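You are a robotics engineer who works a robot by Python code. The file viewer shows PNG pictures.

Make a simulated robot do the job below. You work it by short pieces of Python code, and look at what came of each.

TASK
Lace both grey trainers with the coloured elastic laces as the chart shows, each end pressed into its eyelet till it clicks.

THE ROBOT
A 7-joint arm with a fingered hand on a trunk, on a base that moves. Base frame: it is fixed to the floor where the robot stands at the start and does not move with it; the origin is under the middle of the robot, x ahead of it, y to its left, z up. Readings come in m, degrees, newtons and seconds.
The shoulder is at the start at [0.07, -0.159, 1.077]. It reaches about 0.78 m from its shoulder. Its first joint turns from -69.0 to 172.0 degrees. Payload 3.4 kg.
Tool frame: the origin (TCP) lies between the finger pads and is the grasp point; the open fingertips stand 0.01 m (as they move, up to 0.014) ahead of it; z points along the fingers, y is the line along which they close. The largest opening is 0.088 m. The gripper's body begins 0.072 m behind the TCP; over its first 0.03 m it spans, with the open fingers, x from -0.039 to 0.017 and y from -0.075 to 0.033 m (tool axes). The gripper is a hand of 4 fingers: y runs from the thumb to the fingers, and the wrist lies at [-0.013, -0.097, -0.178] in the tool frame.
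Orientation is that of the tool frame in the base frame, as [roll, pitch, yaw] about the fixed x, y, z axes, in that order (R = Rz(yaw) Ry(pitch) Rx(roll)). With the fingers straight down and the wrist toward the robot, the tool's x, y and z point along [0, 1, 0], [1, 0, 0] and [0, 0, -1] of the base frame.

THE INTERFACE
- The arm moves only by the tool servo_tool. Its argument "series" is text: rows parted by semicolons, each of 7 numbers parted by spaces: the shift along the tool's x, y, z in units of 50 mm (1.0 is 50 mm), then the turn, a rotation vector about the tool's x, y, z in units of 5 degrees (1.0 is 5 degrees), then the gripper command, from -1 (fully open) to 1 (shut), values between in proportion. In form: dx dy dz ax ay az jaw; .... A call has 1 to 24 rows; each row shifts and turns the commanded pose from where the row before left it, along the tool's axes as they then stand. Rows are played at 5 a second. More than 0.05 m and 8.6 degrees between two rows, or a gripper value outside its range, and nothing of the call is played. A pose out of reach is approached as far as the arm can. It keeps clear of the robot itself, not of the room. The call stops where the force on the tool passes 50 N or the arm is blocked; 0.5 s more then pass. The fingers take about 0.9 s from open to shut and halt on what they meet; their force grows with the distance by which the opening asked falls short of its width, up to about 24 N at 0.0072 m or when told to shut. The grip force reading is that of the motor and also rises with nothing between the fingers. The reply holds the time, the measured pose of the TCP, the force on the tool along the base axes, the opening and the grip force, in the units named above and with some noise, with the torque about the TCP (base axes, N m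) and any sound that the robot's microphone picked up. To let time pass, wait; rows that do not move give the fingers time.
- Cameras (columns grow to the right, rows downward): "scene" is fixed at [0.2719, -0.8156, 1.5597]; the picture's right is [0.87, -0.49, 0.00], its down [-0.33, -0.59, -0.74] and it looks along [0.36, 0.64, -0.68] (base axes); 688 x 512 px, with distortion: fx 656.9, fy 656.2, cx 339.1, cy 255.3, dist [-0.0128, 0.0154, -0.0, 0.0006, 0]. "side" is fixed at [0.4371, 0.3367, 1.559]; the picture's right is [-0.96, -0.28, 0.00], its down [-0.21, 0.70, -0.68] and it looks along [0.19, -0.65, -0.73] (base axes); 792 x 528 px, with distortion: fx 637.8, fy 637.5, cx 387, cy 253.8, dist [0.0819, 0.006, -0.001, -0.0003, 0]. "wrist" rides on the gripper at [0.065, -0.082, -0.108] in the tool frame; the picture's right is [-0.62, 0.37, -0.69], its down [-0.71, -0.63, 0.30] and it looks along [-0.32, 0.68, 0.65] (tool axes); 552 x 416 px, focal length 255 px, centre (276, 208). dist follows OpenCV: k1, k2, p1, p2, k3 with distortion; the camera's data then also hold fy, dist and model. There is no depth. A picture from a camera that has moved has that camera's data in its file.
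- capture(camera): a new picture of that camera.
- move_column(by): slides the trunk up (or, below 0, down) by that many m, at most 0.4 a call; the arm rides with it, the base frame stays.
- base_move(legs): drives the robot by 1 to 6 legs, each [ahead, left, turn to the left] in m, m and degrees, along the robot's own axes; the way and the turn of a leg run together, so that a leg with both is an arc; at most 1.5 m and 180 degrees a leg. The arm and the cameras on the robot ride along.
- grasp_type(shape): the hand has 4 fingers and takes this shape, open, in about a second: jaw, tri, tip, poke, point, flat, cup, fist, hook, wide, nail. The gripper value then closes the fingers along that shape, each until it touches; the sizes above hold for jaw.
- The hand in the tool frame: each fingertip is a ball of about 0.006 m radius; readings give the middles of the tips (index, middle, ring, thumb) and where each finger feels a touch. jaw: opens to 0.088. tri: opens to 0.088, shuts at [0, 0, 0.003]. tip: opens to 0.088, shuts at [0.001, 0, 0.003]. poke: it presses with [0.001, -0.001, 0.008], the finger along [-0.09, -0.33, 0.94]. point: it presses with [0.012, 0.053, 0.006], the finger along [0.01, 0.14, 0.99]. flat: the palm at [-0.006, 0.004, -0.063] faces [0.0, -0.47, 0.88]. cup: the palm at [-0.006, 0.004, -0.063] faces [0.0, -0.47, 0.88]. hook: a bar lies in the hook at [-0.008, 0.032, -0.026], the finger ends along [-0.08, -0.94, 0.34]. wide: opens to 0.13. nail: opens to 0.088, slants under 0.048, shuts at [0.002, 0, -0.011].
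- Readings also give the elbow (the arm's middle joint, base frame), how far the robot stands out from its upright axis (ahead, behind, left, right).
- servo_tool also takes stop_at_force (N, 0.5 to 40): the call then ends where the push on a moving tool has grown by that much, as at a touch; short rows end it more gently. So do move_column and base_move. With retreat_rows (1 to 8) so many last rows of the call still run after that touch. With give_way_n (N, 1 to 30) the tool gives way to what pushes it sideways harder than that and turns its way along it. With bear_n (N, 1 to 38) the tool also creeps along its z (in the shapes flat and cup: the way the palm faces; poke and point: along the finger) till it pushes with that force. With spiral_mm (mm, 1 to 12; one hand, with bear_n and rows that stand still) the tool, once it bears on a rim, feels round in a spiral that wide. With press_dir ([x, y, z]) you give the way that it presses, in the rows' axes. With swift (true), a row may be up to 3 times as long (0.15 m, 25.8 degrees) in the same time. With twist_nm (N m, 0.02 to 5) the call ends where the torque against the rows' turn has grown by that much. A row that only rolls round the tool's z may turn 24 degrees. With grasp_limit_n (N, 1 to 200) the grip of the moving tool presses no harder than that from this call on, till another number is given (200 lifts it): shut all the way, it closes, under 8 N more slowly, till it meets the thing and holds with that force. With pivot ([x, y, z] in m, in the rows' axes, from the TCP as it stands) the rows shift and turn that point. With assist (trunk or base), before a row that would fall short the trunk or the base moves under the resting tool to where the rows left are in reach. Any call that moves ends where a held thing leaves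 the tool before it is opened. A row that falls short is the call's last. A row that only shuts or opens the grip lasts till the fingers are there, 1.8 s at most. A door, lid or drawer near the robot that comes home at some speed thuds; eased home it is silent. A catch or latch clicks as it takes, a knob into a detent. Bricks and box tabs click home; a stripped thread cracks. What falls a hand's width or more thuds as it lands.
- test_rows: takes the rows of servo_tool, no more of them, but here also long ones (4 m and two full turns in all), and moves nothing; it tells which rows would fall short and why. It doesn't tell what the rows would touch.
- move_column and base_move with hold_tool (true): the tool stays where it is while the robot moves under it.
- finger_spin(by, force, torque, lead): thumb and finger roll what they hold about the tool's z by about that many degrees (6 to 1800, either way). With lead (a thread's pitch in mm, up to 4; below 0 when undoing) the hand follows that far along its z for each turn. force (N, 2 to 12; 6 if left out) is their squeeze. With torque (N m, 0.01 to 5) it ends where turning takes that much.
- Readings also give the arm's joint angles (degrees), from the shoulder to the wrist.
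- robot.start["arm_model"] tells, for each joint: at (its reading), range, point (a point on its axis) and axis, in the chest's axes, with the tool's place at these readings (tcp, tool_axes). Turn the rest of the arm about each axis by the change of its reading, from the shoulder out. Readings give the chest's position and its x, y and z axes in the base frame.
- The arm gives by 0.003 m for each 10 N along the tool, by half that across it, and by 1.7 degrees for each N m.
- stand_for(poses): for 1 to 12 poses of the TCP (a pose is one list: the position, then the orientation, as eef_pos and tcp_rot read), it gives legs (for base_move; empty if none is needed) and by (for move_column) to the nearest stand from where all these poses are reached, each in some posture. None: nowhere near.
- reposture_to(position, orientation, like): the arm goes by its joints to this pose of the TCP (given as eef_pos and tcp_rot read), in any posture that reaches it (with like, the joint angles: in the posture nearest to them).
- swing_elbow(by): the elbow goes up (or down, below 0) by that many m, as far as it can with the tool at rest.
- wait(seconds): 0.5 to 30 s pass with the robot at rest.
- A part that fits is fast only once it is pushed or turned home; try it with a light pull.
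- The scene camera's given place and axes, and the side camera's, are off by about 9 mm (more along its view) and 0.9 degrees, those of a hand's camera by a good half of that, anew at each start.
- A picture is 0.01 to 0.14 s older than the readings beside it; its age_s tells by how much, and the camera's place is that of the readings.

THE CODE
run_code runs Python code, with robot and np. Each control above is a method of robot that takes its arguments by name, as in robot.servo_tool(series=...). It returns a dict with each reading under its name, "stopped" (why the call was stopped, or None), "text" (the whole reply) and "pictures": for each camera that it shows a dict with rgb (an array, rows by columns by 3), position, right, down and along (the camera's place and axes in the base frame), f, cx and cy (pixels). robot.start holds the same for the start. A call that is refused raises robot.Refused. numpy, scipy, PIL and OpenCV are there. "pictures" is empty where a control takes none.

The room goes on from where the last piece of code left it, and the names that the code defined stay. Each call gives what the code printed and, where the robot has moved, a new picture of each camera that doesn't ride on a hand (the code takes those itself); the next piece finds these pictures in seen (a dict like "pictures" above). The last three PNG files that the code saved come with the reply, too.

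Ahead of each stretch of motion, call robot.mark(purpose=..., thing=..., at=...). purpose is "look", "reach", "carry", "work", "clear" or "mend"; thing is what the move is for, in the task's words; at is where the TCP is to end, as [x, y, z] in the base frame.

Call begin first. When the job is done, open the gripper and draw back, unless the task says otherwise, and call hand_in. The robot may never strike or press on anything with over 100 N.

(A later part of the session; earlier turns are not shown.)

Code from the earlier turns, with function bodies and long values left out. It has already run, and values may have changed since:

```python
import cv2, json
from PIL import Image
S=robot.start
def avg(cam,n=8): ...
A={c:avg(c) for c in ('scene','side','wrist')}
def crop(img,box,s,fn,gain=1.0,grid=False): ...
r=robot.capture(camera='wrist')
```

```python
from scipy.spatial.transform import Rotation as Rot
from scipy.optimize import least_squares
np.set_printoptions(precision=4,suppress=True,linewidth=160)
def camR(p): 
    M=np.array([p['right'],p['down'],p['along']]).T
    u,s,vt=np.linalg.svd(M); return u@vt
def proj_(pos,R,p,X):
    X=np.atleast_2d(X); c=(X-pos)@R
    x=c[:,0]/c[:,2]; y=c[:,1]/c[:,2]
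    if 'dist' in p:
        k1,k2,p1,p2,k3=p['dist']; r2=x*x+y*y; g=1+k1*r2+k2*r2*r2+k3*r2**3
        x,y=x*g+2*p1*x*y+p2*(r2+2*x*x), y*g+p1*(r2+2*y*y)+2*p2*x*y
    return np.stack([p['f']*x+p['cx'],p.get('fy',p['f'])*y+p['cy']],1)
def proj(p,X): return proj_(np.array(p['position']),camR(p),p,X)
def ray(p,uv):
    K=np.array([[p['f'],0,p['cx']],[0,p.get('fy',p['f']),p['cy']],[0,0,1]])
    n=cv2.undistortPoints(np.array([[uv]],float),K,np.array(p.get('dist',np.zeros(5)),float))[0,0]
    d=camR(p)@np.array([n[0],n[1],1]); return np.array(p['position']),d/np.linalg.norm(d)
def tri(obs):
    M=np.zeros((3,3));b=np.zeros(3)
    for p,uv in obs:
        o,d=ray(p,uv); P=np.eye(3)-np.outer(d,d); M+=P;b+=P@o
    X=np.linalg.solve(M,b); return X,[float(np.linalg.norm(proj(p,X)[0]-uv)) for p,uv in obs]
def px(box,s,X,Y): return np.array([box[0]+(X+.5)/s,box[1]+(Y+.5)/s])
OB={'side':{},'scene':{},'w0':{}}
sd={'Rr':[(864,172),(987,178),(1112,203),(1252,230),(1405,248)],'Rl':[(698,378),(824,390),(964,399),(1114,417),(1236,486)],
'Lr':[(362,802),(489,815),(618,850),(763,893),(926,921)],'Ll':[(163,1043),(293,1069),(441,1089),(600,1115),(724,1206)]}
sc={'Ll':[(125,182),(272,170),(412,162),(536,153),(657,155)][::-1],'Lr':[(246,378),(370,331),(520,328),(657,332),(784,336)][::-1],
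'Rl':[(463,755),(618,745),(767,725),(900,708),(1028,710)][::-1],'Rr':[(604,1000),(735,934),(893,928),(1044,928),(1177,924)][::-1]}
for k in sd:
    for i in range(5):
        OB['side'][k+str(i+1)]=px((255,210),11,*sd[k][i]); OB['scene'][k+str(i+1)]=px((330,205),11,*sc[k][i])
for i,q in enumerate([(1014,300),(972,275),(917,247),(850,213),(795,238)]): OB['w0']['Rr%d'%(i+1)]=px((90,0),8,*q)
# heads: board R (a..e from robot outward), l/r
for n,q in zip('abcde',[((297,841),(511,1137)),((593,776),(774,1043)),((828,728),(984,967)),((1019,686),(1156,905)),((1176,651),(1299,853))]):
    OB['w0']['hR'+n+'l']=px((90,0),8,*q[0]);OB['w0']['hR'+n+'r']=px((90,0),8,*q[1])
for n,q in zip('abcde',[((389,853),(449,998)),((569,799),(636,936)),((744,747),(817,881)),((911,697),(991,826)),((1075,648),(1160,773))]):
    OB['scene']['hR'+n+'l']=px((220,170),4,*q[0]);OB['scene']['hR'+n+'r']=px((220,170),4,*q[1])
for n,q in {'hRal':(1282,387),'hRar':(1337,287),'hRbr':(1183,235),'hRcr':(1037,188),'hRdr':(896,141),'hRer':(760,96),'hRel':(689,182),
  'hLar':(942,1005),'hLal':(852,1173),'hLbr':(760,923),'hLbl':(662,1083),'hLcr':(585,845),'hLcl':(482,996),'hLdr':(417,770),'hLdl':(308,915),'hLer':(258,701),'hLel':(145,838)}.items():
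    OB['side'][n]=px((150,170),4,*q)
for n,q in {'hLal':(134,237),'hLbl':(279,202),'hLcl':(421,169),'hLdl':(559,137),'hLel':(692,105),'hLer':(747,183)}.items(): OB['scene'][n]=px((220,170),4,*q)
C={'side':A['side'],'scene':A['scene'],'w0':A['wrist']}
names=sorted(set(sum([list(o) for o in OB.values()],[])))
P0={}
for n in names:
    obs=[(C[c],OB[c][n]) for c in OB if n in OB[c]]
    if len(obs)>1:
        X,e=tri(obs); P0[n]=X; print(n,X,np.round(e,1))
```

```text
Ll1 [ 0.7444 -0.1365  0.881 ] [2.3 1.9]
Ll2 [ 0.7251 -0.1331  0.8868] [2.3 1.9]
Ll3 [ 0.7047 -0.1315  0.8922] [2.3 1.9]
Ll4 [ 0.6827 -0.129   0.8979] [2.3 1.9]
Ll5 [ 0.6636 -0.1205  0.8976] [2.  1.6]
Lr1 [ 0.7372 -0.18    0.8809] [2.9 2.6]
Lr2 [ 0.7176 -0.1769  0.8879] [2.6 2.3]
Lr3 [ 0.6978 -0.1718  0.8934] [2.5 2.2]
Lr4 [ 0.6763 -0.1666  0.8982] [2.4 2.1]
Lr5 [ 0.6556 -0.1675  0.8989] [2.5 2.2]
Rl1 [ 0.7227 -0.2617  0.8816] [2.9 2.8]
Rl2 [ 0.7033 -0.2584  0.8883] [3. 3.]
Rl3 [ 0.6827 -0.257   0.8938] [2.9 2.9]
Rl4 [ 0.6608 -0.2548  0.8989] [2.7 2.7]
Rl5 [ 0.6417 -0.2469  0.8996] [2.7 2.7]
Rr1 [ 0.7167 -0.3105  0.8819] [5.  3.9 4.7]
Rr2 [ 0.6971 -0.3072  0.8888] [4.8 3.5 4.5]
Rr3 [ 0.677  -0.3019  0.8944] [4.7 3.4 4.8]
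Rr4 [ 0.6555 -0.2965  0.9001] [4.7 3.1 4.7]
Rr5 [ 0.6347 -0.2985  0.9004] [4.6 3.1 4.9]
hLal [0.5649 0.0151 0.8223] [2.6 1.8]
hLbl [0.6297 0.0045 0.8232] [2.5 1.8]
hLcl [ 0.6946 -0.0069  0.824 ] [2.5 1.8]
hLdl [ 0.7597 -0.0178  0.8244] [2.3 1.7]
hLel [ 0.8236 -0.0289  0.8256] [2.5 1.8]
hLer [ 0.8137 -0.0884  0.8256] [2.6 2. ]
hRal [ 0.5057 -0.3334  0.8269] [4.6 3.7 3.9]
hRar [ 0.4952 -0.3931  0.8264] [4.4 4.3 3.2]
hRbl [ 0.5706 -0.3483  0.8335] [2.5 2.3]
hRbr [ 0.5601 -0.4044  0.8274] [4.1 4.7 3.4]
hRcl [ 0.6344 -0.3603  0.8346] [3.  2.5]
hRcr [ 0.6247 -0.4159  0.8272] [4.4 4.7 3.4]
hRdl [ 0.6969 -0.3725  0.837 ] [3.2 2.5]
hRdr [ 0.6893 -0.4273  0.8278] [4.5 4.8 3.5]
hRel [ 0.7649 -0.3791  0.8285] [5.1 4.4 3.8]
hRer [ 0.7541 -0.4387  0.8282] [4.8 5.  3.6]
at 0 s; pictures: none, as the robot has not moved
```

```python
AM=S['arm_model']
q0=np.array(AM['at']);PT=np.array(AM['point']);AX=np.array(AM['axis']);AX/=np.linalg.norm(AX,axis=1)[:,None];RG=np.array(AM['range'])
T0p=np.array(AM['tcp']);T0R=np.array(AM['tool_axes']).T
def rod(a,t):
    K=np.array([[0,-a[2],a[1]],[a[2],0,-a[0]],[-a[1],a[0],0]]);return np.eye(3)+np.sin(t)*K+(1-np.cos(t))*K@K
def fk(q,full=False):
    R=np.eye(3);t=np.zeros(3);pts=[];axs=[]
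    for i in range(7):
        pts.append(R@PT[i]+t);axs.append(R@AX[i])
        Ri=rod(AX[i],np.radians(q[i]-q0[i])); ti=PT[i]-Ri@PT[i]
        t=R@ti+t;R=R@Ri
    if full: return R@T0p+t,R@T0R,np.array(pts),np.array(axs)
    return R@T0p+t,R@T0R
def ik(p,R,qi,chest,it=80):
    q=np.array(qi,float);pc=p-chest;mid=RG.mean(1);half=(RG[:,1]-RG[:,0])/2
    for k in range(it):
        pp,RR,pts,axs=fk(q,True)
        e=np.r_[pc-pp,0.3*Rot.from_matrix(R@RR.T).as_rotvec()]
        J=np.vstack([np.cross(axs,pp-pts).T,0.3*axs.T])
        Ji=J.T@np.linalg.inv(J@J.T+1e-4*np.eye(6))
        u=(q-mid)/half
        g=-0.15*u**5 if k<it-15 else 0*u
        dq=Ji@e+(np.eye(7)-Ji@J)@g
        m=np.abs(dq).max()
        if m>0.3:dq*=0.3/m
        q=np.clip(q+np.degrees(dq),RG[:,0],RG[:,1])
    return q,np.linalg.norm(e),np.minimum(q-RG[:,0],RG[:,1]-q).min()
print(np.linalg.norm(PT[3]-PT[1]),np.linalg.norm(PT[5]-PT[3]),np.linalg.norm(PT[6]-PT[5]), T0R.T@(PT[6]-T0p), T0R.T@AX[6],T0R.T@(PT[5]-T0p))
# first bundle
nm=list(P0)
def res(x):
    r=[];X=x[18:].reshape(-1,3)
    for j,c in enumerate(['side','scene','w0']):
        d=x[6*j:6*j+6];p=C[c];pos=p['position']+d[:3];R=Rot.from_rotvec(d[3:]).as_matrix()@camR(p)
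        idx=[i for i,n in enumerate(nm) if n in OB[c]]
        r.append(((proj_(pos,R,p,X[idx])-np.array([OB[c][nm[i]] for i in idx]))/0.3).ravel())
        k=0.55 if c=='w0' else 1
        r.append(d[:3]/(0.006*k));r.append(d[3:]/(np.radians(0.55)*k))
    return np.concatenate(r)
sol=least_squares(res,np.r_[np.zeros(18),np.array([P0[n] for n in nm]).ravel()])
print(sol.cost,sol.x[:18].reshape(3,6))
P1=dict(zip(nm,sol.x[18:].reshape(-1,3)))
for n in nm: print(n,P1[n])
def corr(p,d):
    q=dict(p);q['position']=p['position']+d[:3];R=Rot.from_rotvec(d[3:]).as_matrix()@camR(p);q['right'],q['down'],q['along']=R.T;return q
CC={c:corr(C[c],sol.x[6*j:6*j+6]) for j,c in enumerate(['side','scene','w0'])}
def onz(p,uv,z):
    o,d=ray(p,uv);return o+d*(z-o[2])/d[2]
for nme,uv in [('tablecorner',(391,511)),('edge',(505,280)),('chart bottom',(152,351)),('chart b2',(302,185))]: print(nme,onz(CC['side'],uv,0.795))
print('chart top',tri([(CC['side'],(203,30)),(CC['w0'],(378,33))]), tri([(CC['side'],(302,185)),(CC['scene'],(566,362))]))
print('hook',tri([(CC['side'],(418,247)),(CC['scene'],(334,284))]),tri([(CC['side'],(375,313)),(CC['scene'],(305,229))]))
```

```text
0.2811731495004457 0.2937017705087935 0.05498026918813693 [-0.0126 -0.0637 -0.1339] [-0.      0.6018  0.7986] [-0.0126 -0.0968 -0.1778]
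15.943259903891652 [[-0.0004 -0.0028 -0.002  -0.0032 -0.0126 -0.0027]
 [-0.0065 -0.0076  0.001   0.0081  0.0069 -0.0145]
 [ 0.0021  0.0031  0.0003 -0.0031  0.0036  0.0074]]
Ll1 [ 0.7487 -0.1423  0.8822]
Ll2 [ 0.7293 -0.1387  0.8881]
Ll3 [ 0.7087 -0.1368  0.8935]
Ll4 [ 0.6866 -0.1341  0.8994]
Ll5 [ 0.6675 -0.1253  0.8993]
Lr1 [ 0.741  -0.1859  0.8818]
Lr2 [ 0.7214 -0.1826  0.8889]
Lr3 [ 0.7014 -0.1772  0.8945]
Lr4 [ 0.6799 -0.1717  0.8994]
Lr5 [ 0.659  -0.1723  0.9003]
Rl1 [ 0.7259 -0.2677  0.882 ]
Rl2 [ 0.7064 -0.2643  0.8888]
Rl3 [ 0.6857 -0.2626  0.8945]
Rl4 [ 0.6637 -0.26    0.8996]
Rl5 [ 0.6446 -0.2519  0.9004]
Rr1 [ 0.7183 -0.3116  0.8821]
Rr2 [ 0.6986 -0.3082  0.889 ]
Rr3 [ 0.6784 -0.3029  0.8947]
Rr4 [ 0.6568 -0.2974  0.9005]
Rr5 [ 0.6359 -0.2994  0.9008]
hLal [0.5693 0.0117 0.826 ]
hLbl [0.6342 0.0004 0.8263]
hLcl [ 0.6993 -0.0117  0.8266]
hLdl [ 0.7648 -0.0234  0.8265]
hLel [ 0.8291 -0.0351  0.8272]
hLer [ 0.8188 -0.0947  0.8269]
hRal [ 0.5065 -0.334   0.828 ]
hRar [ 0.496  -0.3935  0.8272]
hRbl [ 0.5716 -0.3453  0.8278]
hRbr [ 0.561  -0.405   0.8279]
hRcl [ 0.637  -0.3571  0.8274]
hRcr [ 0.6259 -0.4169  0.8273]
hRdl [ 0.7013 -0.3691  0.8283]
hRdr [ 0.6907 -0.4286  0.8275]
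hRel [ 0.7668 -0.3808  0.8282]
hRer [ 0.7559 -0.4405  0.8275]
tablecorner [0.5253 0.0443 0.795 ]
edge [ 0.4523 -0.3513  0.795 ]
chart bottom [ 0.9166 -0.0811  0.795 ]
chart b2 [ 0.8456 -0.4799  0.795 ]
chart top (array([ 0.9828, -0.494 ,  1.0671]), [1.0005996842723426, 0.6932542416930945]) (array([ 0.8403, -0.4685,  0.806 ]), [0.2843878807235625, 0.35383121923603744])
hook (array([ 0.5745, -0.263 ,  0.924 ]), [0.3779758022762353, 0.379514671902926]) (array([ 0.5971, -0.1372,  0.9228]), [0.399915259131208, 0.3329736351630594])
at 0 s; pictures: none, as the robot has not moved
```

```python
d=P1['hRer']-P1['hRar']+P1['hLel']-P1['hLal']; TH=np.arctan2(d[1],d[0]);print(np.degrees(TH))
ex=np.array([np.cos(TH),np.sin(TH),0]);ey=np.array([-np.sin(TH),np.cos(TH),0]);ez=np.array([0,0,1.]);RW=np.array([ex,ey,ez]).T
for s in 'LR':
    o=(P1[s+'l1']+P1[s+'r1'])/2
    for i in range(1,6): print(s,i,(P1[s+'l%d'%i]-o)@RW*1000,(P1[s+'r%d'%i]-o)@RW*1000)
def unit(v): v=np.array(v,float);return v/np.linalg.norm(v)
def toolR(n,psi):
    n=unit(n);ax=np.cross(ez,n);s=np.linalg.norm(ax)
    Rt=np.eye(3) if s<1e-9 else rod(ax/s,np.arctan2(s,n[2]))
    y=Rt@(np.cos(np.radians(psi))*ex+np.sin(np.radians(psi))*ey);z=-n
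    return np.array([np.cross(y,z),y,z]).T
poses=[]
for n in ['hRal','hRar','hRer','hRel','hLal','hLel','hLer']:
    poses+= [(P1[n],toolR(ez,0)),(P1[n]+[0,0,.13],toolR(ez,0))]
for s in 'LR':
  for side,sg in (('l',1),('r',-1)):
    for i in (1,5):
      for psi in (-42,42):
        poses.append((P1[s+side+str(i)]+[0,0,.02],toolR(0.25*ex+0.5*sg*ey+0.83*ez,psi)))
for bx in (0.12,0.18,0.22):
  for by in (-0.1,0,0.1):
    for dz in (0,0.12):
        ch=np.array([bx,by,1.0766+dz]);qq,_,_=ik(np.array([.62,-.3,.95]),toolR(ez,0),q0,ch)
        out=[ik(p,R,qq,ch,50) for p,R in poses]
        print(bx,by,dz,'fail',sum(o[1]>0.002 for o in out),'minmargin',np.round(sorted(o[2] for o in out)[:4]),np.round(qq))
```

```text
-10.221784193025202
L 1 [-0.1021 22.1598  0.2247] [  0.1021 -22.1598  -0.2247]
L 2 [-19.8113  22.2185   6.0732] [-19.8496 -22.3378   6.9524]
L 3 [-40.4068  20.4023  11.5492] [-40.3855 -20.6117  12.5268]
L 4 [-62.6687  19.1934  17.4325] [-62.5884 -19.0363  17.4431]
L 5 [-83.0324  24.4169  17.2926] [-82.9793 -23.3168  18.2808]
R 1 [-0.1262 22.2786 -0.0186] [  0.1262 -22.2786   0.0186]
R 2 [-19.9432  22.2311   6.7803] [-19.8382 -22.4131   6.9947]
R 3 [-40.5816  20.2102  12.417 ] [-40.6609 -20.7141  12.6608]
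R 4 [-62.7087  18.8225  17.5806] [-62.8674 -19.1594  18.4234]
R 5 [-82.9902  23.4256  18.353 ] [-83.0798 -24.7967  18.7612]
0.12 -0.1 0 fail 5 minmargin [0. 0. 0. 0.] [159.  -5. -10. 119.  55.  -7. -48.]
0.12 -0.1 0.12 fail 6 minmargin [0. 0. 2. 5.] [133.  45.  21. 118.  51.  40. -80.]
0.12 0 0 fail 3 minmargin [0. 0. 0. 0.] [154.   0. -27. 113.  73. -18. -76.]
0.12 0 0.12 fail 5 minmargin [0. 0. 0. 5.] [144.  44.  -1. 112.  50.  21. -83.]
0.12 0.1 0 fail 9 minmargin [0. 0. 0. 0.] [142.   4. -44. 100.  78. -36. -83.]
0.12 0.1 0.12 fail 9 minmargin [0. 0. 0. 0.] [144.  41. -16.  99.  55.   0. -90.]
0.18 -0.1 0 fail 4 minmargin [0. 0. 0. 0.] [168.  -6. -11. 133.  99.  -6. -93.]
0.18 -0.1 0.12 fail 2 minmargin [0. 0. 2. 3.] [134.  62.  25. 132.  44.  54. -85.]
0.18 0 0 fail 1 minmargin [0. 2. 3. 6.] [158.  -7. -34. 126.  90. -26. -95.]
0.18 0 0.12 fail 0 minmargin [ 0.  2. 10. 13.] [154.  42. -13. 125.  28.  22. -62.]
0.18 0.1 0 fail 3 minmargin [0. 0. 2. 3.] [144.  -2. -52. 113.  88. -44. -97.]
0.18 0.1 0.12 fail 4 minmargin [0. 0. 2. 2.] [159.  48. -26. 112.  30.   6. -74.]
0.22 -0.1 0 fail 4 minmargin [0. 0. 0. 0.] [170. -16. -15. 142. 104. -16. -96.]
0.22 -0.1 0.12 fail 3 minmargin [0. 0. 0. 1.] [136.  72.  24. 141.  40.  61. -88.]
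0.22 0 0 fail 3 minmargin [0. 0. 0. 5.] [ 160.  -12.  -39.  134.   95.  -32. -102.]
0.22 0 0.12 fail 3 minmargin [0. 0. 0. 2.] [157.  35. -22. 133.   4.  22. -36.]
0.22 0.1 0 fail 2 minmargin [ 0.  0.  8. 12.] [ 143.   -5.  -59.  120.   92.  -51. -104.]
0.22 0.1 0.12 fail 5 minmargin [0. 0. 0. 0.] [167.  47. -36. 119.   3.   8. -51.]
at 0 s; pictures: none, as the robot has not moved
```

```python
def ikb(p,R,qi,base,it=50):
    bx,by,h,dz=base;Rb=Rot.from_euler('z',h,degrees=True).as_matrix()
    return ik(Rb.T@(p-[bx,by,0]),Rb.T@R,qi,np.array([0,0,1.0766+dz]),it)
PS={}
for s in 'RL':
    L=[]
    for n in ['h'+s+'al','h'+s+'el']: L+=[(n,P1[n],toolR(ez,0)),(n+'up',P1[n]+[0,0,.12],toolR(ez,0))]
    for side,sg in (('l',1),('r',-1)):
        for psi in (-42,42):
            L.append((side+'4 %d'%psi,P1[s+side+'4']+[0,0,.01],toolR(0.22*ex+0.5*sg*ey+0.83*ez,psi)))
    PS[s]=L
import time;t=time.time()
for s in 'RL':
  R_=[]
  for bx in (0.12,0.16,0.20):
    for by in ((-0.15,-0.07,0,0.07) if s=='R' else (-0.07,0,0.07,0.15)):
      for dz in (0.0,0.06,0.12):
        b=(bx,by,0,dz);qq,_,_=ikb(np.array([.62,-.25,.95]),toolR(ez,0),q0,b)
        out=[ikb(p,R,qq,b,40) for _,p,R in PS[s]]
        m=[o[2] if o[1]<0.002 else -100*o[1] for o in out]
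        R_.append((min(m),b,np.round(m)))
  R_.sort(key=lambda a:-a[0])
  print(s,[a[0] for a in PS[s]])
  for a in R_[:12]: print(a)
print(time.time()-t)
```

```text
R ['hRal', 'hRalup', 'hRel', 'hRelup', 'l4 -42', 'l4 42', 'r4 -42', 'r4 42']
(np.float64(16.639608230290577), (0.16, 0.07, 0, 0.0), array([18., 17., 42., 37., 29., 19., 26., 35.]))
(np.float64(11.621105406466228), (0.2, 0.07, 0, 0.0), array([13., 12., 42., 34., 27., 17., 24., 35.]))
(np.float64(4.765338130804821), (0.16, 0, 0, 0.0), array([ 6.,  5., 37., 29., 28., 15., 20., 35.]))
(np.float64(1.998058856658048), (0.12, -0.07, 0, 0.12), array([17.,  5., 33., 32., 27.,  2., 55., 61.]))
(np.float64(0.24353371471624996), (0.2, 0, 0, 0.12), array([14.,  0., 64., 41., 36., 16., 33., 49.]))
(np.float64(0.0), (0.12, -0.15, 0, 0.12), array([14.,  0., 41., 52., 18., 10., 51., 60.]))
(np.float64(0.0), (0.12, -0.07, 0, 0.06), array([ 9.,  2., 29., 28., 21.,  0., 43., 49.]))
(np.float64(-0.30482003436840965), (0.16, 0, 0, 0.12), array([19.,  4., 50., 22., 36., -0., 47., 57.]))
(np.float64(-0.3982431288126119), (0.12, 0, 0, 0.0), array([ 5.,  7., 36., 31., -0., 17., 21., 42.]))
(np.float64(-0.9441031595023914), (0.2, 0, 0, 0.0), array([ 0., -1., 41., 28., 27., 14., 19., 31.]))
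(np.float64(-1.5647860066647208), (0.2, 0.07, 0, 0.06), array([17., -2., 56., 38., 32., 27., 32., 39.]))
(np.float64(-2.430321621113906), (0.12, -0.15, 0, 0.06), array([-2., -2., 45., 45., 16.,  8., 44., 39.]))
L ['hLal', 'hLalup', 'hLel', 'hLelup', 'l4 -42', 'l4 42', 'r4 -42', 'r4 42']
(np.float64(16.12670667679268), (0.2, -0.07, 0, 0.12), array([24., 21., 22., 28., 16., 26., 35., 41.]))
(np.float64(12.334217166939613), (0.16, -0.07, 0, 0.12), array([25., 27., 12., 22., 14., 18., 46., 52.]))
(np.float64(11.825292337191598), (0.16, 0, 0, 0.12), array([29., 17., 26., 32., 23., 12., 47., 57.]))
(np.float64(9.944057840686638), (0.12, 0.15, 0, 0.12), array([26., 14., 10., 11., 35., 19., 28., 34.]))
(np.float64(9.920357258976793), (0.2, 0, 0, 0.12), array([22., 10., 31., 35., 24., 20., 36., 48.]))
(np.float64(9.24135262311654), (0.16, 0.07, 0, 0.12), array([22.,  9., 32., 37., 29., 11., 49., 59.]))
(np.float64(8.958999590105478), (0.12, 0, 0, 0.06), array([29., 23., 19., 26., 18.,  9., 49., 50.]))
(np.float64(8.538614405668742), (0.16, 0, 0, 0.06), array([22., 15., 26., 30., 21.,  9., 40., 45.]))
(np.float64(7.7474426589151335), (0.2, 0, 0, 0.06), array([15.,  8., 27., 31., 22.,  8., 16., 39.]))
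(np.float64(4.914214832160695), (0.16, 0.15, 0, 0.12), array([18.,  5., 40., 45., 39., 19., 29., 50.]))
(np.float64(4.17700338067273), (0.12, 0.07, 0, 0.06), array([22., 16., 31.,  4., 25., 12., 18., 53.]))
(np.float64(3.319184445141744), (0.16, 0.07, 0, 0.06), array([14.,  7., 32.,  3., 26., 12., 19., 45.]))
20.177250623703003
at 0 s; pictures: none, as the robot has not moved
```

```python
print(tri([(CC['side'],(437,70)),(CC['scene'],(580,460))]),tri([(CC['side'],(459,71)),(CC['scene'],(546,473))]))
for z in (0.2,0.3,0.4): print(onz(CC['scene'],(133,470),z))
WV=[]
def pose(r): return np.array(r['eef_pos']),Rot.from_euler('xyz',r['tcp_rot'],degrees=True).as_matrix()
r=robot.capture(camera='wrist');print(r.keys(), {k:v for k,v in r['pictures']['wrist'].items() if k!='rgb'})
ps=np.array([robot.capture(camera='wrist')['pictures']['wrist']['position'] for i in range(5)]);print(ps)
```

```text
(array([ 0.6396, -0.6422,  0.9682]), [0.47723581634364, 0.8269390083012911]) (array([ 0.5992, -0.6375,  0.974 ]), [0.4384958955709452, 0.7681834669314124])
[0.2357 0.0871 0.2   ]
[0.2379 0.0202 0.3   ]
[ 0.2401 -0.0467  0.4   ]
dict_keys(['stopped', 'text', 'taken', 'pictures']) {'position': array([ 0.2445, -0.4554,  1.167 ]), 'right': array([ 0.3676, -0.6185,  0.6944]), 'down': array([-0.6291, -0.7154, -0.3041]), 'along': array([ 0.6849, -0.3251, -0.6521]), 'f': 255.0, 'cx': 276.0, 'cy': 208.0, 'age_s': 0.104}
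[[ 0.2445 -0.4554  1.167 ]
 [ 0.2445 -0.4554  1.167 ]
 [ 0.2445 -0.4554  1.167 ]
 [ 0.2445 -0.4554  1.167 ]
 [ 0.2445 -0.4554  1.167 ]]
at 0 s; pictures: none, as the robot has not moved
```

```python
robot.mark(purpose='reach',thing='yellow lace for the right trainer',at=[0.508,-0.47,1.056])
r=robot.base_move(legs=[[0.18,0.05,0]]);print(r['text'])
r=robot.grasp_type(shape='tip');print(r['text'])
LAST=r
def snap(n=4,tag=None):
    p=avg('wrist',n);p['tcp'],p['R']=pose(LAST);p['q']=LAST['joint angles'];p['tag']=tag;WV.append(p);return p
w=snap();crop(w['rgb'],(0,0,552,416),2.5,'a.png',1.4)
print({k:v for k,v in w.items() if k!='rgb'})
```

```text
clock: 1.9
eef_pos: [0.5069, -0.4705, 1.0566]
tcp_rot: [-180.0, 0.1, 90.0]
wrist_force: [0.1, 0.3, -0.8]
wrist_torque: [0.0, 0.0, 0.04]
finger_gap: 0.0878
finger_force: 0.0
shape: jaw
fingertips: [[0.0047, 0.0492, 0.0025], [-0.0084, 0.0504, 0.0032], [-0.0227, 0.0499, 0.0008], [0.0006, -0.0496, 0.0008]]
joint angles: [169.7, 18.1, -66.4, 93.2, 43.8, -58.5, -88.6]
elbow: [0.307, -0.221, 1.3307]
trunk travel left (down, up): [-0.7, 0.14]
robot x, y, heading: [0.1809, 0.0508, -0.2]
stands out: [0.392, 0.244, 0.246, 0.571]
chest position: [0.1805, 0.0484, 1.076]
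chest axes: [[1.0, -0.0013, -0.0007], [0.0013, 1.0, 0.0014], [0.0007, -0.0014, 1.0]]
clock: 2.8
eef_pos: [0.507, -0.471, 1.0577]
tcp_rot: [-180.0, 0.1, 90.0]
wrist_force: [0.4, -1.0, -0.6]
wrist_torque: [-0.01, 0.0, 0.04]
finger_gap: 0.0879
finger_force: 0.0
shape: tip
fingertips: [[-0.0004, 0.049, 0.0022], [-0.0073, -0.0034, -0.0372], [-0.0215, -0.0062, -0.0427], [0.0006, -0.0496, 0.0008]]
joint angles: [169.7, 18.1, -66.4, 93.2, 43.8, -58.5, -88.6]
elbow: [0.307, -0.221, 1.3307]
trunk travel left (down, up): [-0.7, 0.14]
robot x, y, heading: [0.181, 0.0509, -0.2]
stands out: [0.384, 0.244, 0.246, 0.572]
chest position: [0.1811, 0.0465, 1.0767]
chest axes: [[1.0, -0.0015, 0.0], [0.0015, 1.0, 0.0017], [0.0, -0.0017, 1.0]]
{'position': array([ 0.4234, -0.4069,  1.1658]), 'right': array([ 0.3666, -0.6215,  0.6923]), 'down': array([-0.6312, -0.7128, -0.3056]), 'along': array([ 0.6835, -0.3249, -0.6537]), 'f': 255.0, 'cx': 276.0, 'cy': 208.0, 'age_s': 0.091, 'tcp': array([ 0.507 , -0.471 ,  1.0577]), 'R': array([[ 0.    ,  1.    , -0.    ],
       [ 1.    , -0.    , -0.0017],
       [-0.0017, -0.    , -1.    ]]), 'q': [169.7, 18.1, -66.4, 93.2, 43.8, -58.5, -88.6], 'tag': None}
at 3 s; pictures: scene, side, a.png
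```

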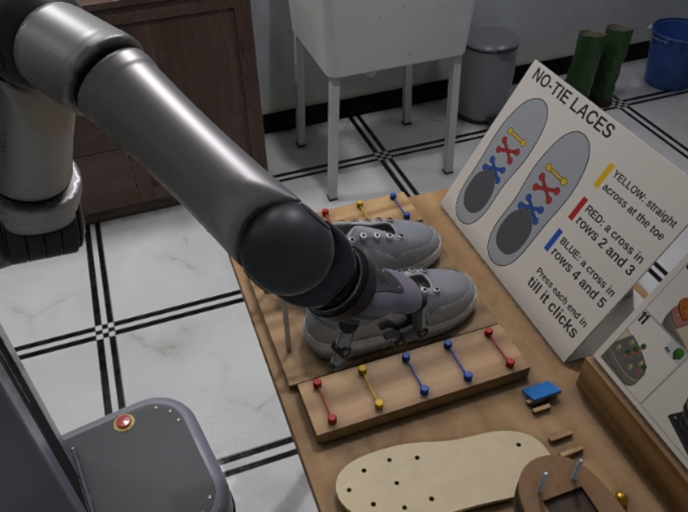

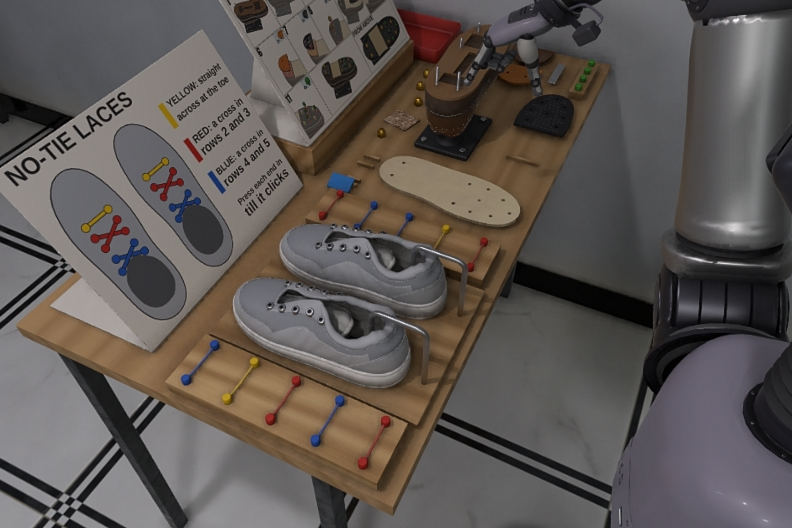

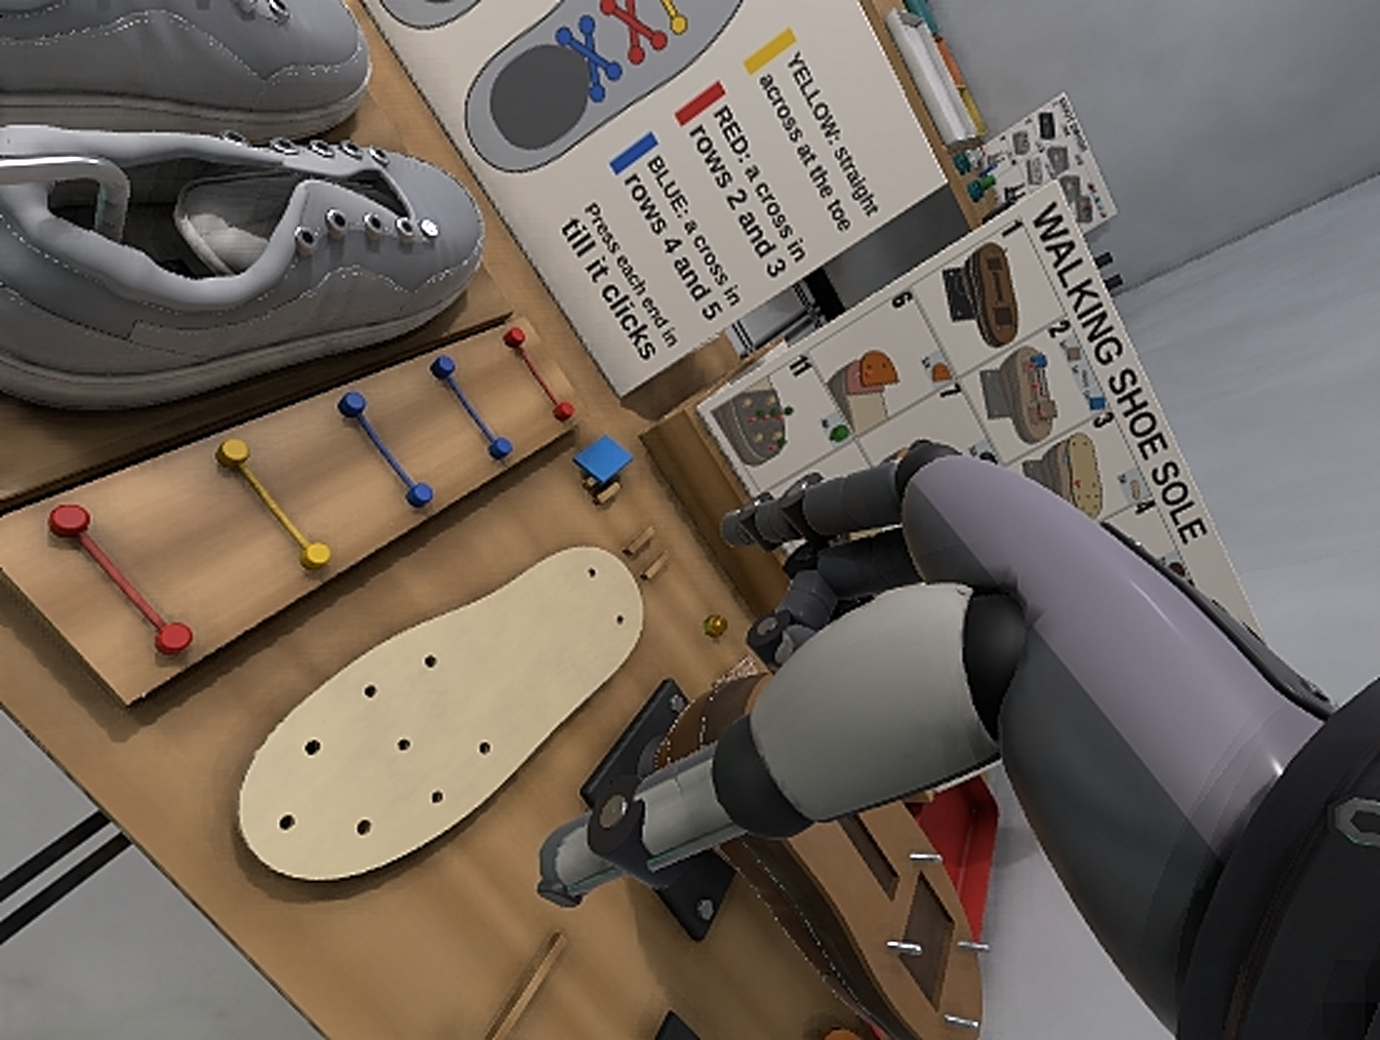

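```python
from scipy.spatial.transform import Slerp
ST={'p':np.array([0.507,-0.4707,1.057]),'R':pose(LAST)[1],'j':-1.0}
def jaw(g): return float(np.clip(1-g/0.044,-1,1))
def rows_from(path,p,R):
    out=[]
    for pn,Rn,j in path:
        d=R.T@(pn-p)/0.05;a=np.degrees(Rot.from_matrix(R.T@Rn).as_rotvec())/5
        out.append(' '.join('%.5f'%v for v in [*d,*a,j]));p,R=pn,Rn
    return out
def line(p0,R0,j0,p1,R1,j1,vs=0.035,va=7.0,n=None,ease=False):
    ang=np.degrees(Rot.from_matrix(R0.T@R1).magnitude());L=np.linalg.norm(p1-p0)
    k=1.35 if ease else 1
    n=n or max(1,int(np.ceil(k*max(L/vs,ang/va))))
    sl=Slerp([0,1],Rot.from_matrix([R0,R1]));out=[]
    for i in range(1,n+1):
        t=i/n
        if ease: t=0.3*t+0.7*(3*t*t-2*t**3)
        out.append((p0+(p1-p0)*t,sl(t).as_matrix(),j0+(j1-j0)*t))
    return out
def brief(r):
    keys=['clock','eef_pos','tcp_rot','wrist_force','finger_gap','finger_force','joint angles']
    s=' '.join('%s=%s'%(k.split('_')[-1],r.get(k)) for k in keys)
    skip=('clock','eef_pos','tcp_rot','wrist_force','finger_gap','finger_force','joint angles','shape','fingertips','elbow','trunk travel','robot x','stands out','chest','wrist_torque')
    extra=[l for l in r['text'].split('\n') if not l.startswith(skip)]
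    print(s,'| stopped:',r['stopped'],'|',' / '.join(extra))
def play(path,quiet=False,**kw):
    global LAST
    rows=rows_from(path,ST['p'],ST['R'])
    for i in range(0,len(rows),24):
        r=robot.servo_tool(series='; '.join(rows[i:i+24]),**kw);LAST=r
        if not quiet: brief(r)
        if r['stopped'] or 'bear_n' in kw or 'give_way_n' in kw:
            ST['p'],ST['R']=pose(r);ST['j']=path[min(i+23,len(path)-1)][2]
            if r['stopped']: return r
        else: ST['p'],ST['R'],ST['j']=path[min(i+23,len(path)-1)]
    return r
def test(path):
    rows=rows_from(path,ST['p'],ST['R']); return robot.test_rows(series='; '.join(rows[:24]))['text']
def to(p,R=None,j=None,**k): return line(ST['p'],ST['R'],ST['j'],np.array(p,float),ST['R'] if R is None else R,ST['j'] if j is None else j,**k)
h=P1['hRbr'];Rp=toolR(ez,0)
print(test(to(h+[0,0,0.005],Rp,jaw(.028))))
robot.mark(purpose='reach',thing='yellow lace, outer end',at=list(h+[0,0,0.005]))
play(to(h+[0,0,0.125],Rp,jaw(.04),ease=True))
w=snap();crop(w['rgb'],(0,0,552,416),2.5,'a.png',1.4)
print(ST['p'],w['position'],w['tcp']+w['R']@np.array([.065,-.082,-.108]))
```

```text
every row is in reach
fingertips at the last pose, as now bent (base frame): [[0.608, -0.412, 0.833], [0.556, -0.41, 0.873], [0.55, -0.423, 0.879], [0.511, -0.395, 0.834]]
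clock=5.4 pos=[0.5607, -0.4028, 0.9557] rot=[-179.9, -0.5, 79.8] force=[-1.0, 0.0, -0.6] gap=0.0393 force=0.0 joint angles=[152.6, 8.6, -58.0, 113.3, 78.3, -43.3, -102.4] | stopped: None | joints allow a turn about the tool's z of: [60.0, -170.0]
[ 0.561  -0.405   0.9529] [ 0.4908 -0.3256  1.065 ] [ 0.4915 -0.3253  1.0644]
at 5 s; pictures: scene, side, a.png
```

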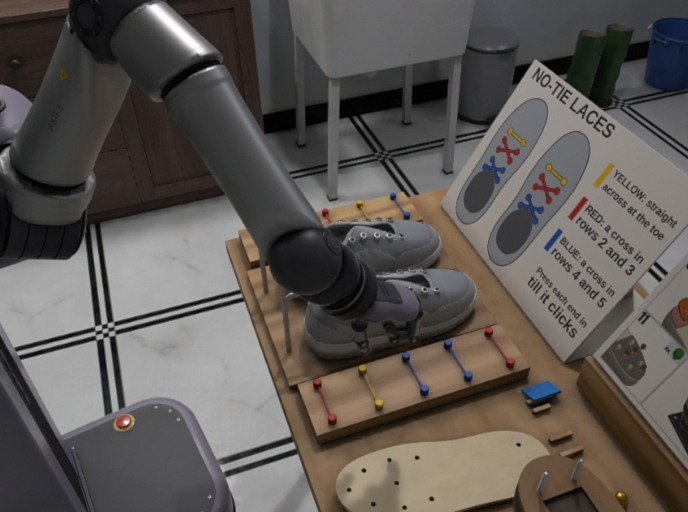

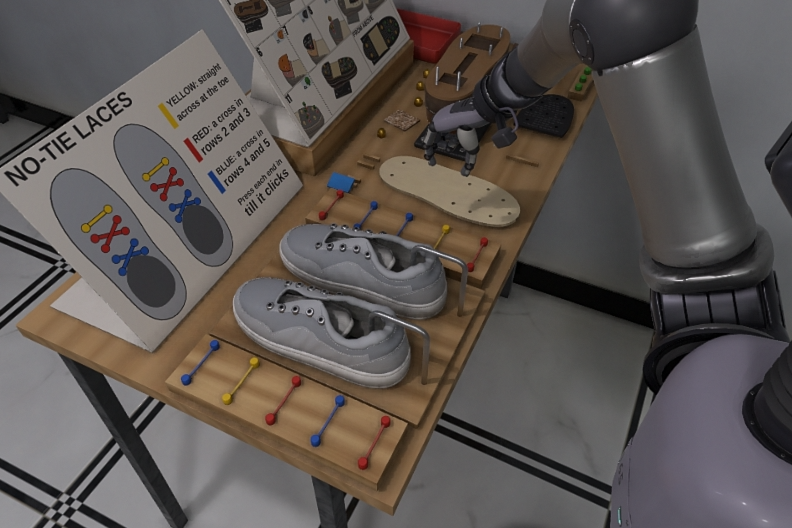

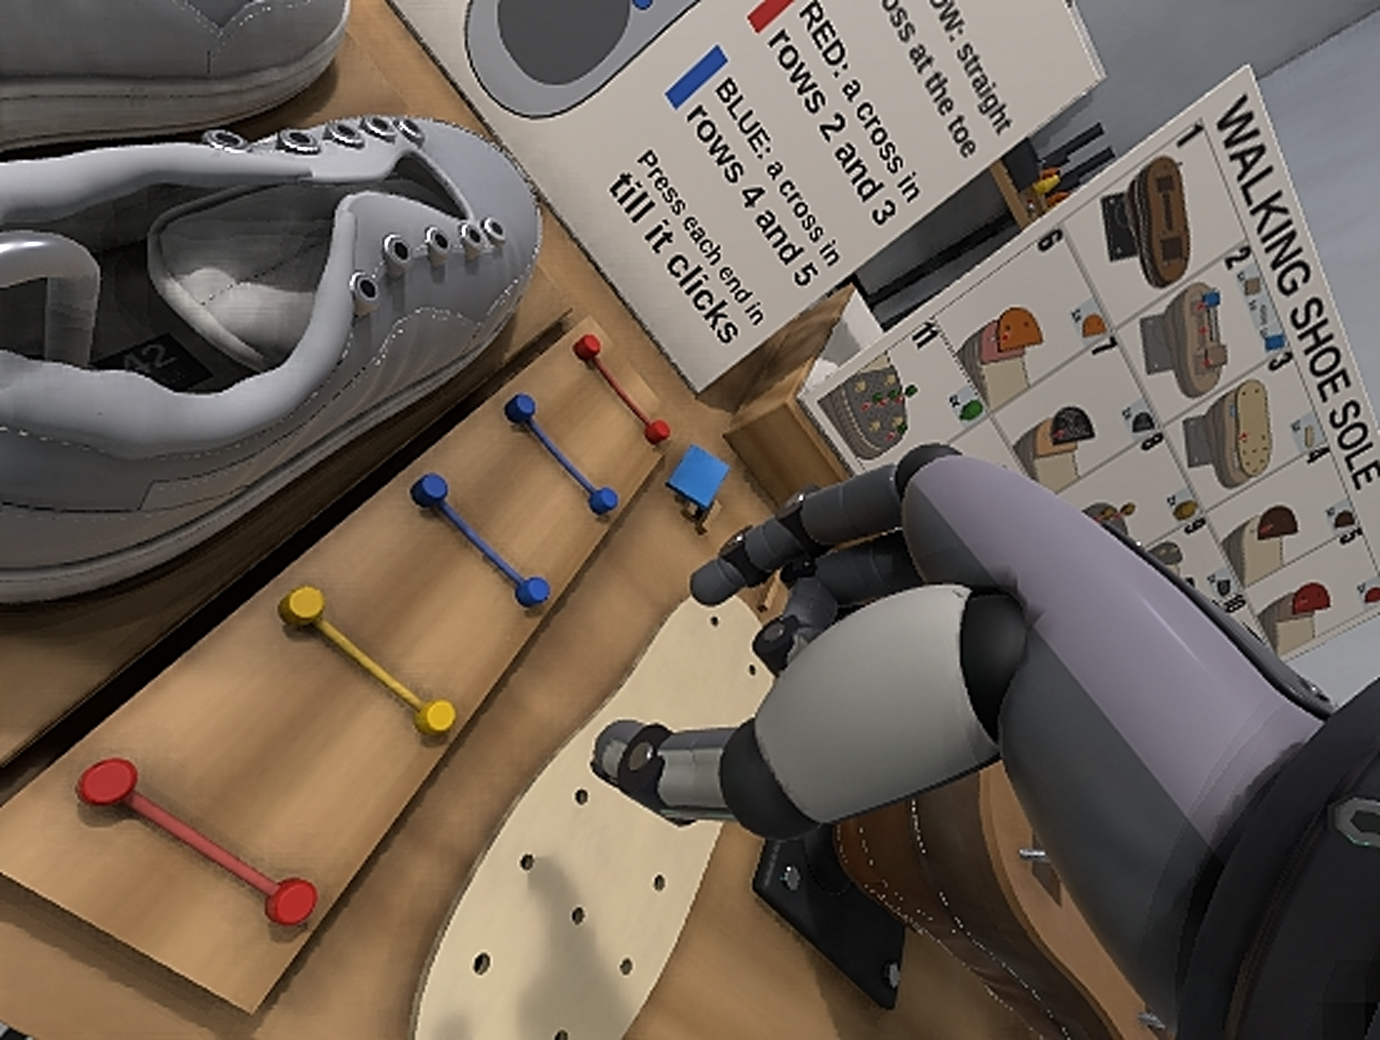

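```python
for i in range(5):
    r=robot.wait(seconds=0.5);LAST=r
    p=robot.capture(camera='wrist')['pictures']['wrist']
    ch=np.array(r['chest position']);Rc=np.array(r['chest axes']).T
    pf,Rf=fk(np.array(r['joint angles']))
    print(r['eef_pos'],r['tcp_rot'],p['position'],p['along'],r['joint angles'],ch,ch+Rc@pf,r['wrist_force'])
print(r['text'])
```

```text
[0.5606, -0.4028, 0.9558] [-179.9, -0.5, 79.8] [ 0.4907 -0.3256  1.065 ] [ 0.6156 -0.4366 -0.6562] [152.6, 8.6, -58.1, 113.3, 78.3, -43.3, -102.4] [0.1814 0.0468 1.0767] [ 0.5618 -0.4017  0.9566] [0.2, 0.1, 0.6]
[0.5606, -0.4028, 0.9557] [-179.9, -0.5, 79.8] [ 0.4907 -0.3256  1.065 ] [ 0.6155 -0.4366 -0.6563] [152.6, 8.6, -58.1, 113.3, 78.3, -43.3, -102.4] [0.1814 0.0468 1.0767] [ 0.5618 -0.4017  0.9566] [0.3, -0.4, 0.5]
[0.5606, -0.4028, 0.9557] [-179.9, -0.5, 79.8] [ 0.4907 -0.3256  1.065 ] [ 0.6155 -0.4366 -0.6563] [152.6, 8.6, -58.1, 113.3, 78.3, -43.3, -102.4] [0.1814 0.0468 1.0767] [ 0.5618 -0.4017  0.9566] [-0.3, -0.1, 0.5]
[0.5606, -0.4028, 0.9557] [-179.9, -0.6, 79.8] [ 0.4907 -0.3256  1.065 ] [ 0.6155 -0.4366 -0.6563] [152.6, 8.6, -58.1, 113.3, 78.3, -43.3, -102.4] [0.1814 0.0468 1.0767] [ 0.5618 -0.4017  0.9566] [-0.1, 0.3, 0.4]
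[0.5606, -0.4028, 0.9557] [-179.9, -0.5, 79.8] [ 0.4907 -0.3256  1.065 ] [ 0.6155 -0.4366 -0.6563] [152.6, 8.6, -58.1, 113.3, 78.3, -43.3, -102.4] [0.1814 0.0468 1.0767] [ 0.5618 -0.4017  0.9566] [0.5, 0.2, -0.6]
clock: 7.9
eef_pos: [0.5606, -0.4028, 0.9557]
tcp_rot: [-179.9, -0.5, 79.8]
wrist_force: [0.5, 0.2, -0.6]
mean force: [0.1, -0.19, 0.08]
wrist_torque: [0.0, -0.03, 0.0]
finger_gap: 0.0393
finger_force: 0.1
shape: tip
fingertips: [[-0.0005, 0.026, 0.0032], [-0.0074, -0.003, -0.04], [-0.021, -0.0062, -0.0465], [0.0, -0.0278, 0.0028]]
joint angles: [152.6, 8.6, -58.1, 113.3, 78.3, -43.3, -102.4]
elbow: [0.3892, -0.1771, 1.3149]
trunk travel left (down, up): [-0.7, 0.14]
robot x, y, heading: [0.181, 0.0508, -0.2]
stands out: [0.427, 0.244, 0.246, 0.499]
chest position: [0.1814, 0.0468, 1.0767]
chest axes: [[1.0, -0.0015, -0.0003], [0.0015, 1.0, 0.0015], [0.0003, -0.0015, 1.0]]
at 8 s; pictures: scene, side
```

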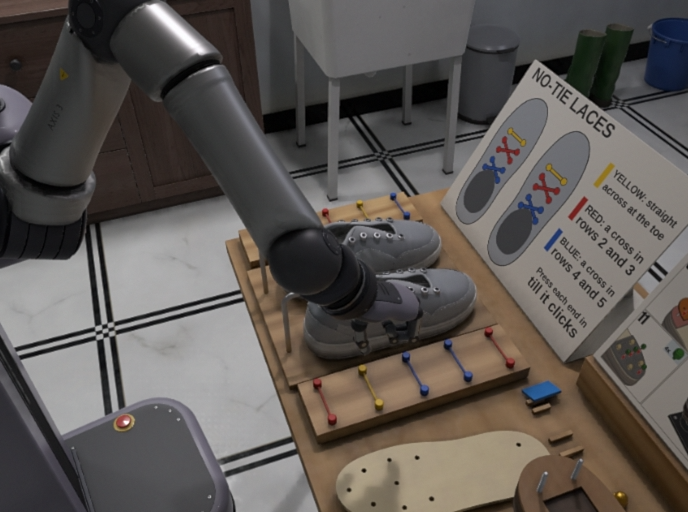

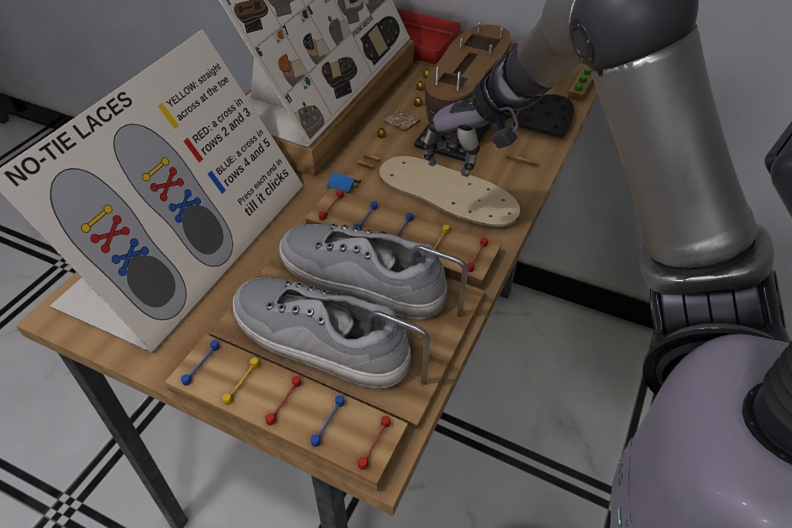

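```python
WV.pop();w=snap(8)
crop(w['rgb'],(70,35,220,140),10,'a.png',1.5)
crop(w['rgb'],(20,180,240,380),7,'b.png',1.4)
crop(w['rgb'],(220,190,350,340),9,'c.png',1.6)
```

```text
at 8 s; pictures: a.png, b.png, c.png
```

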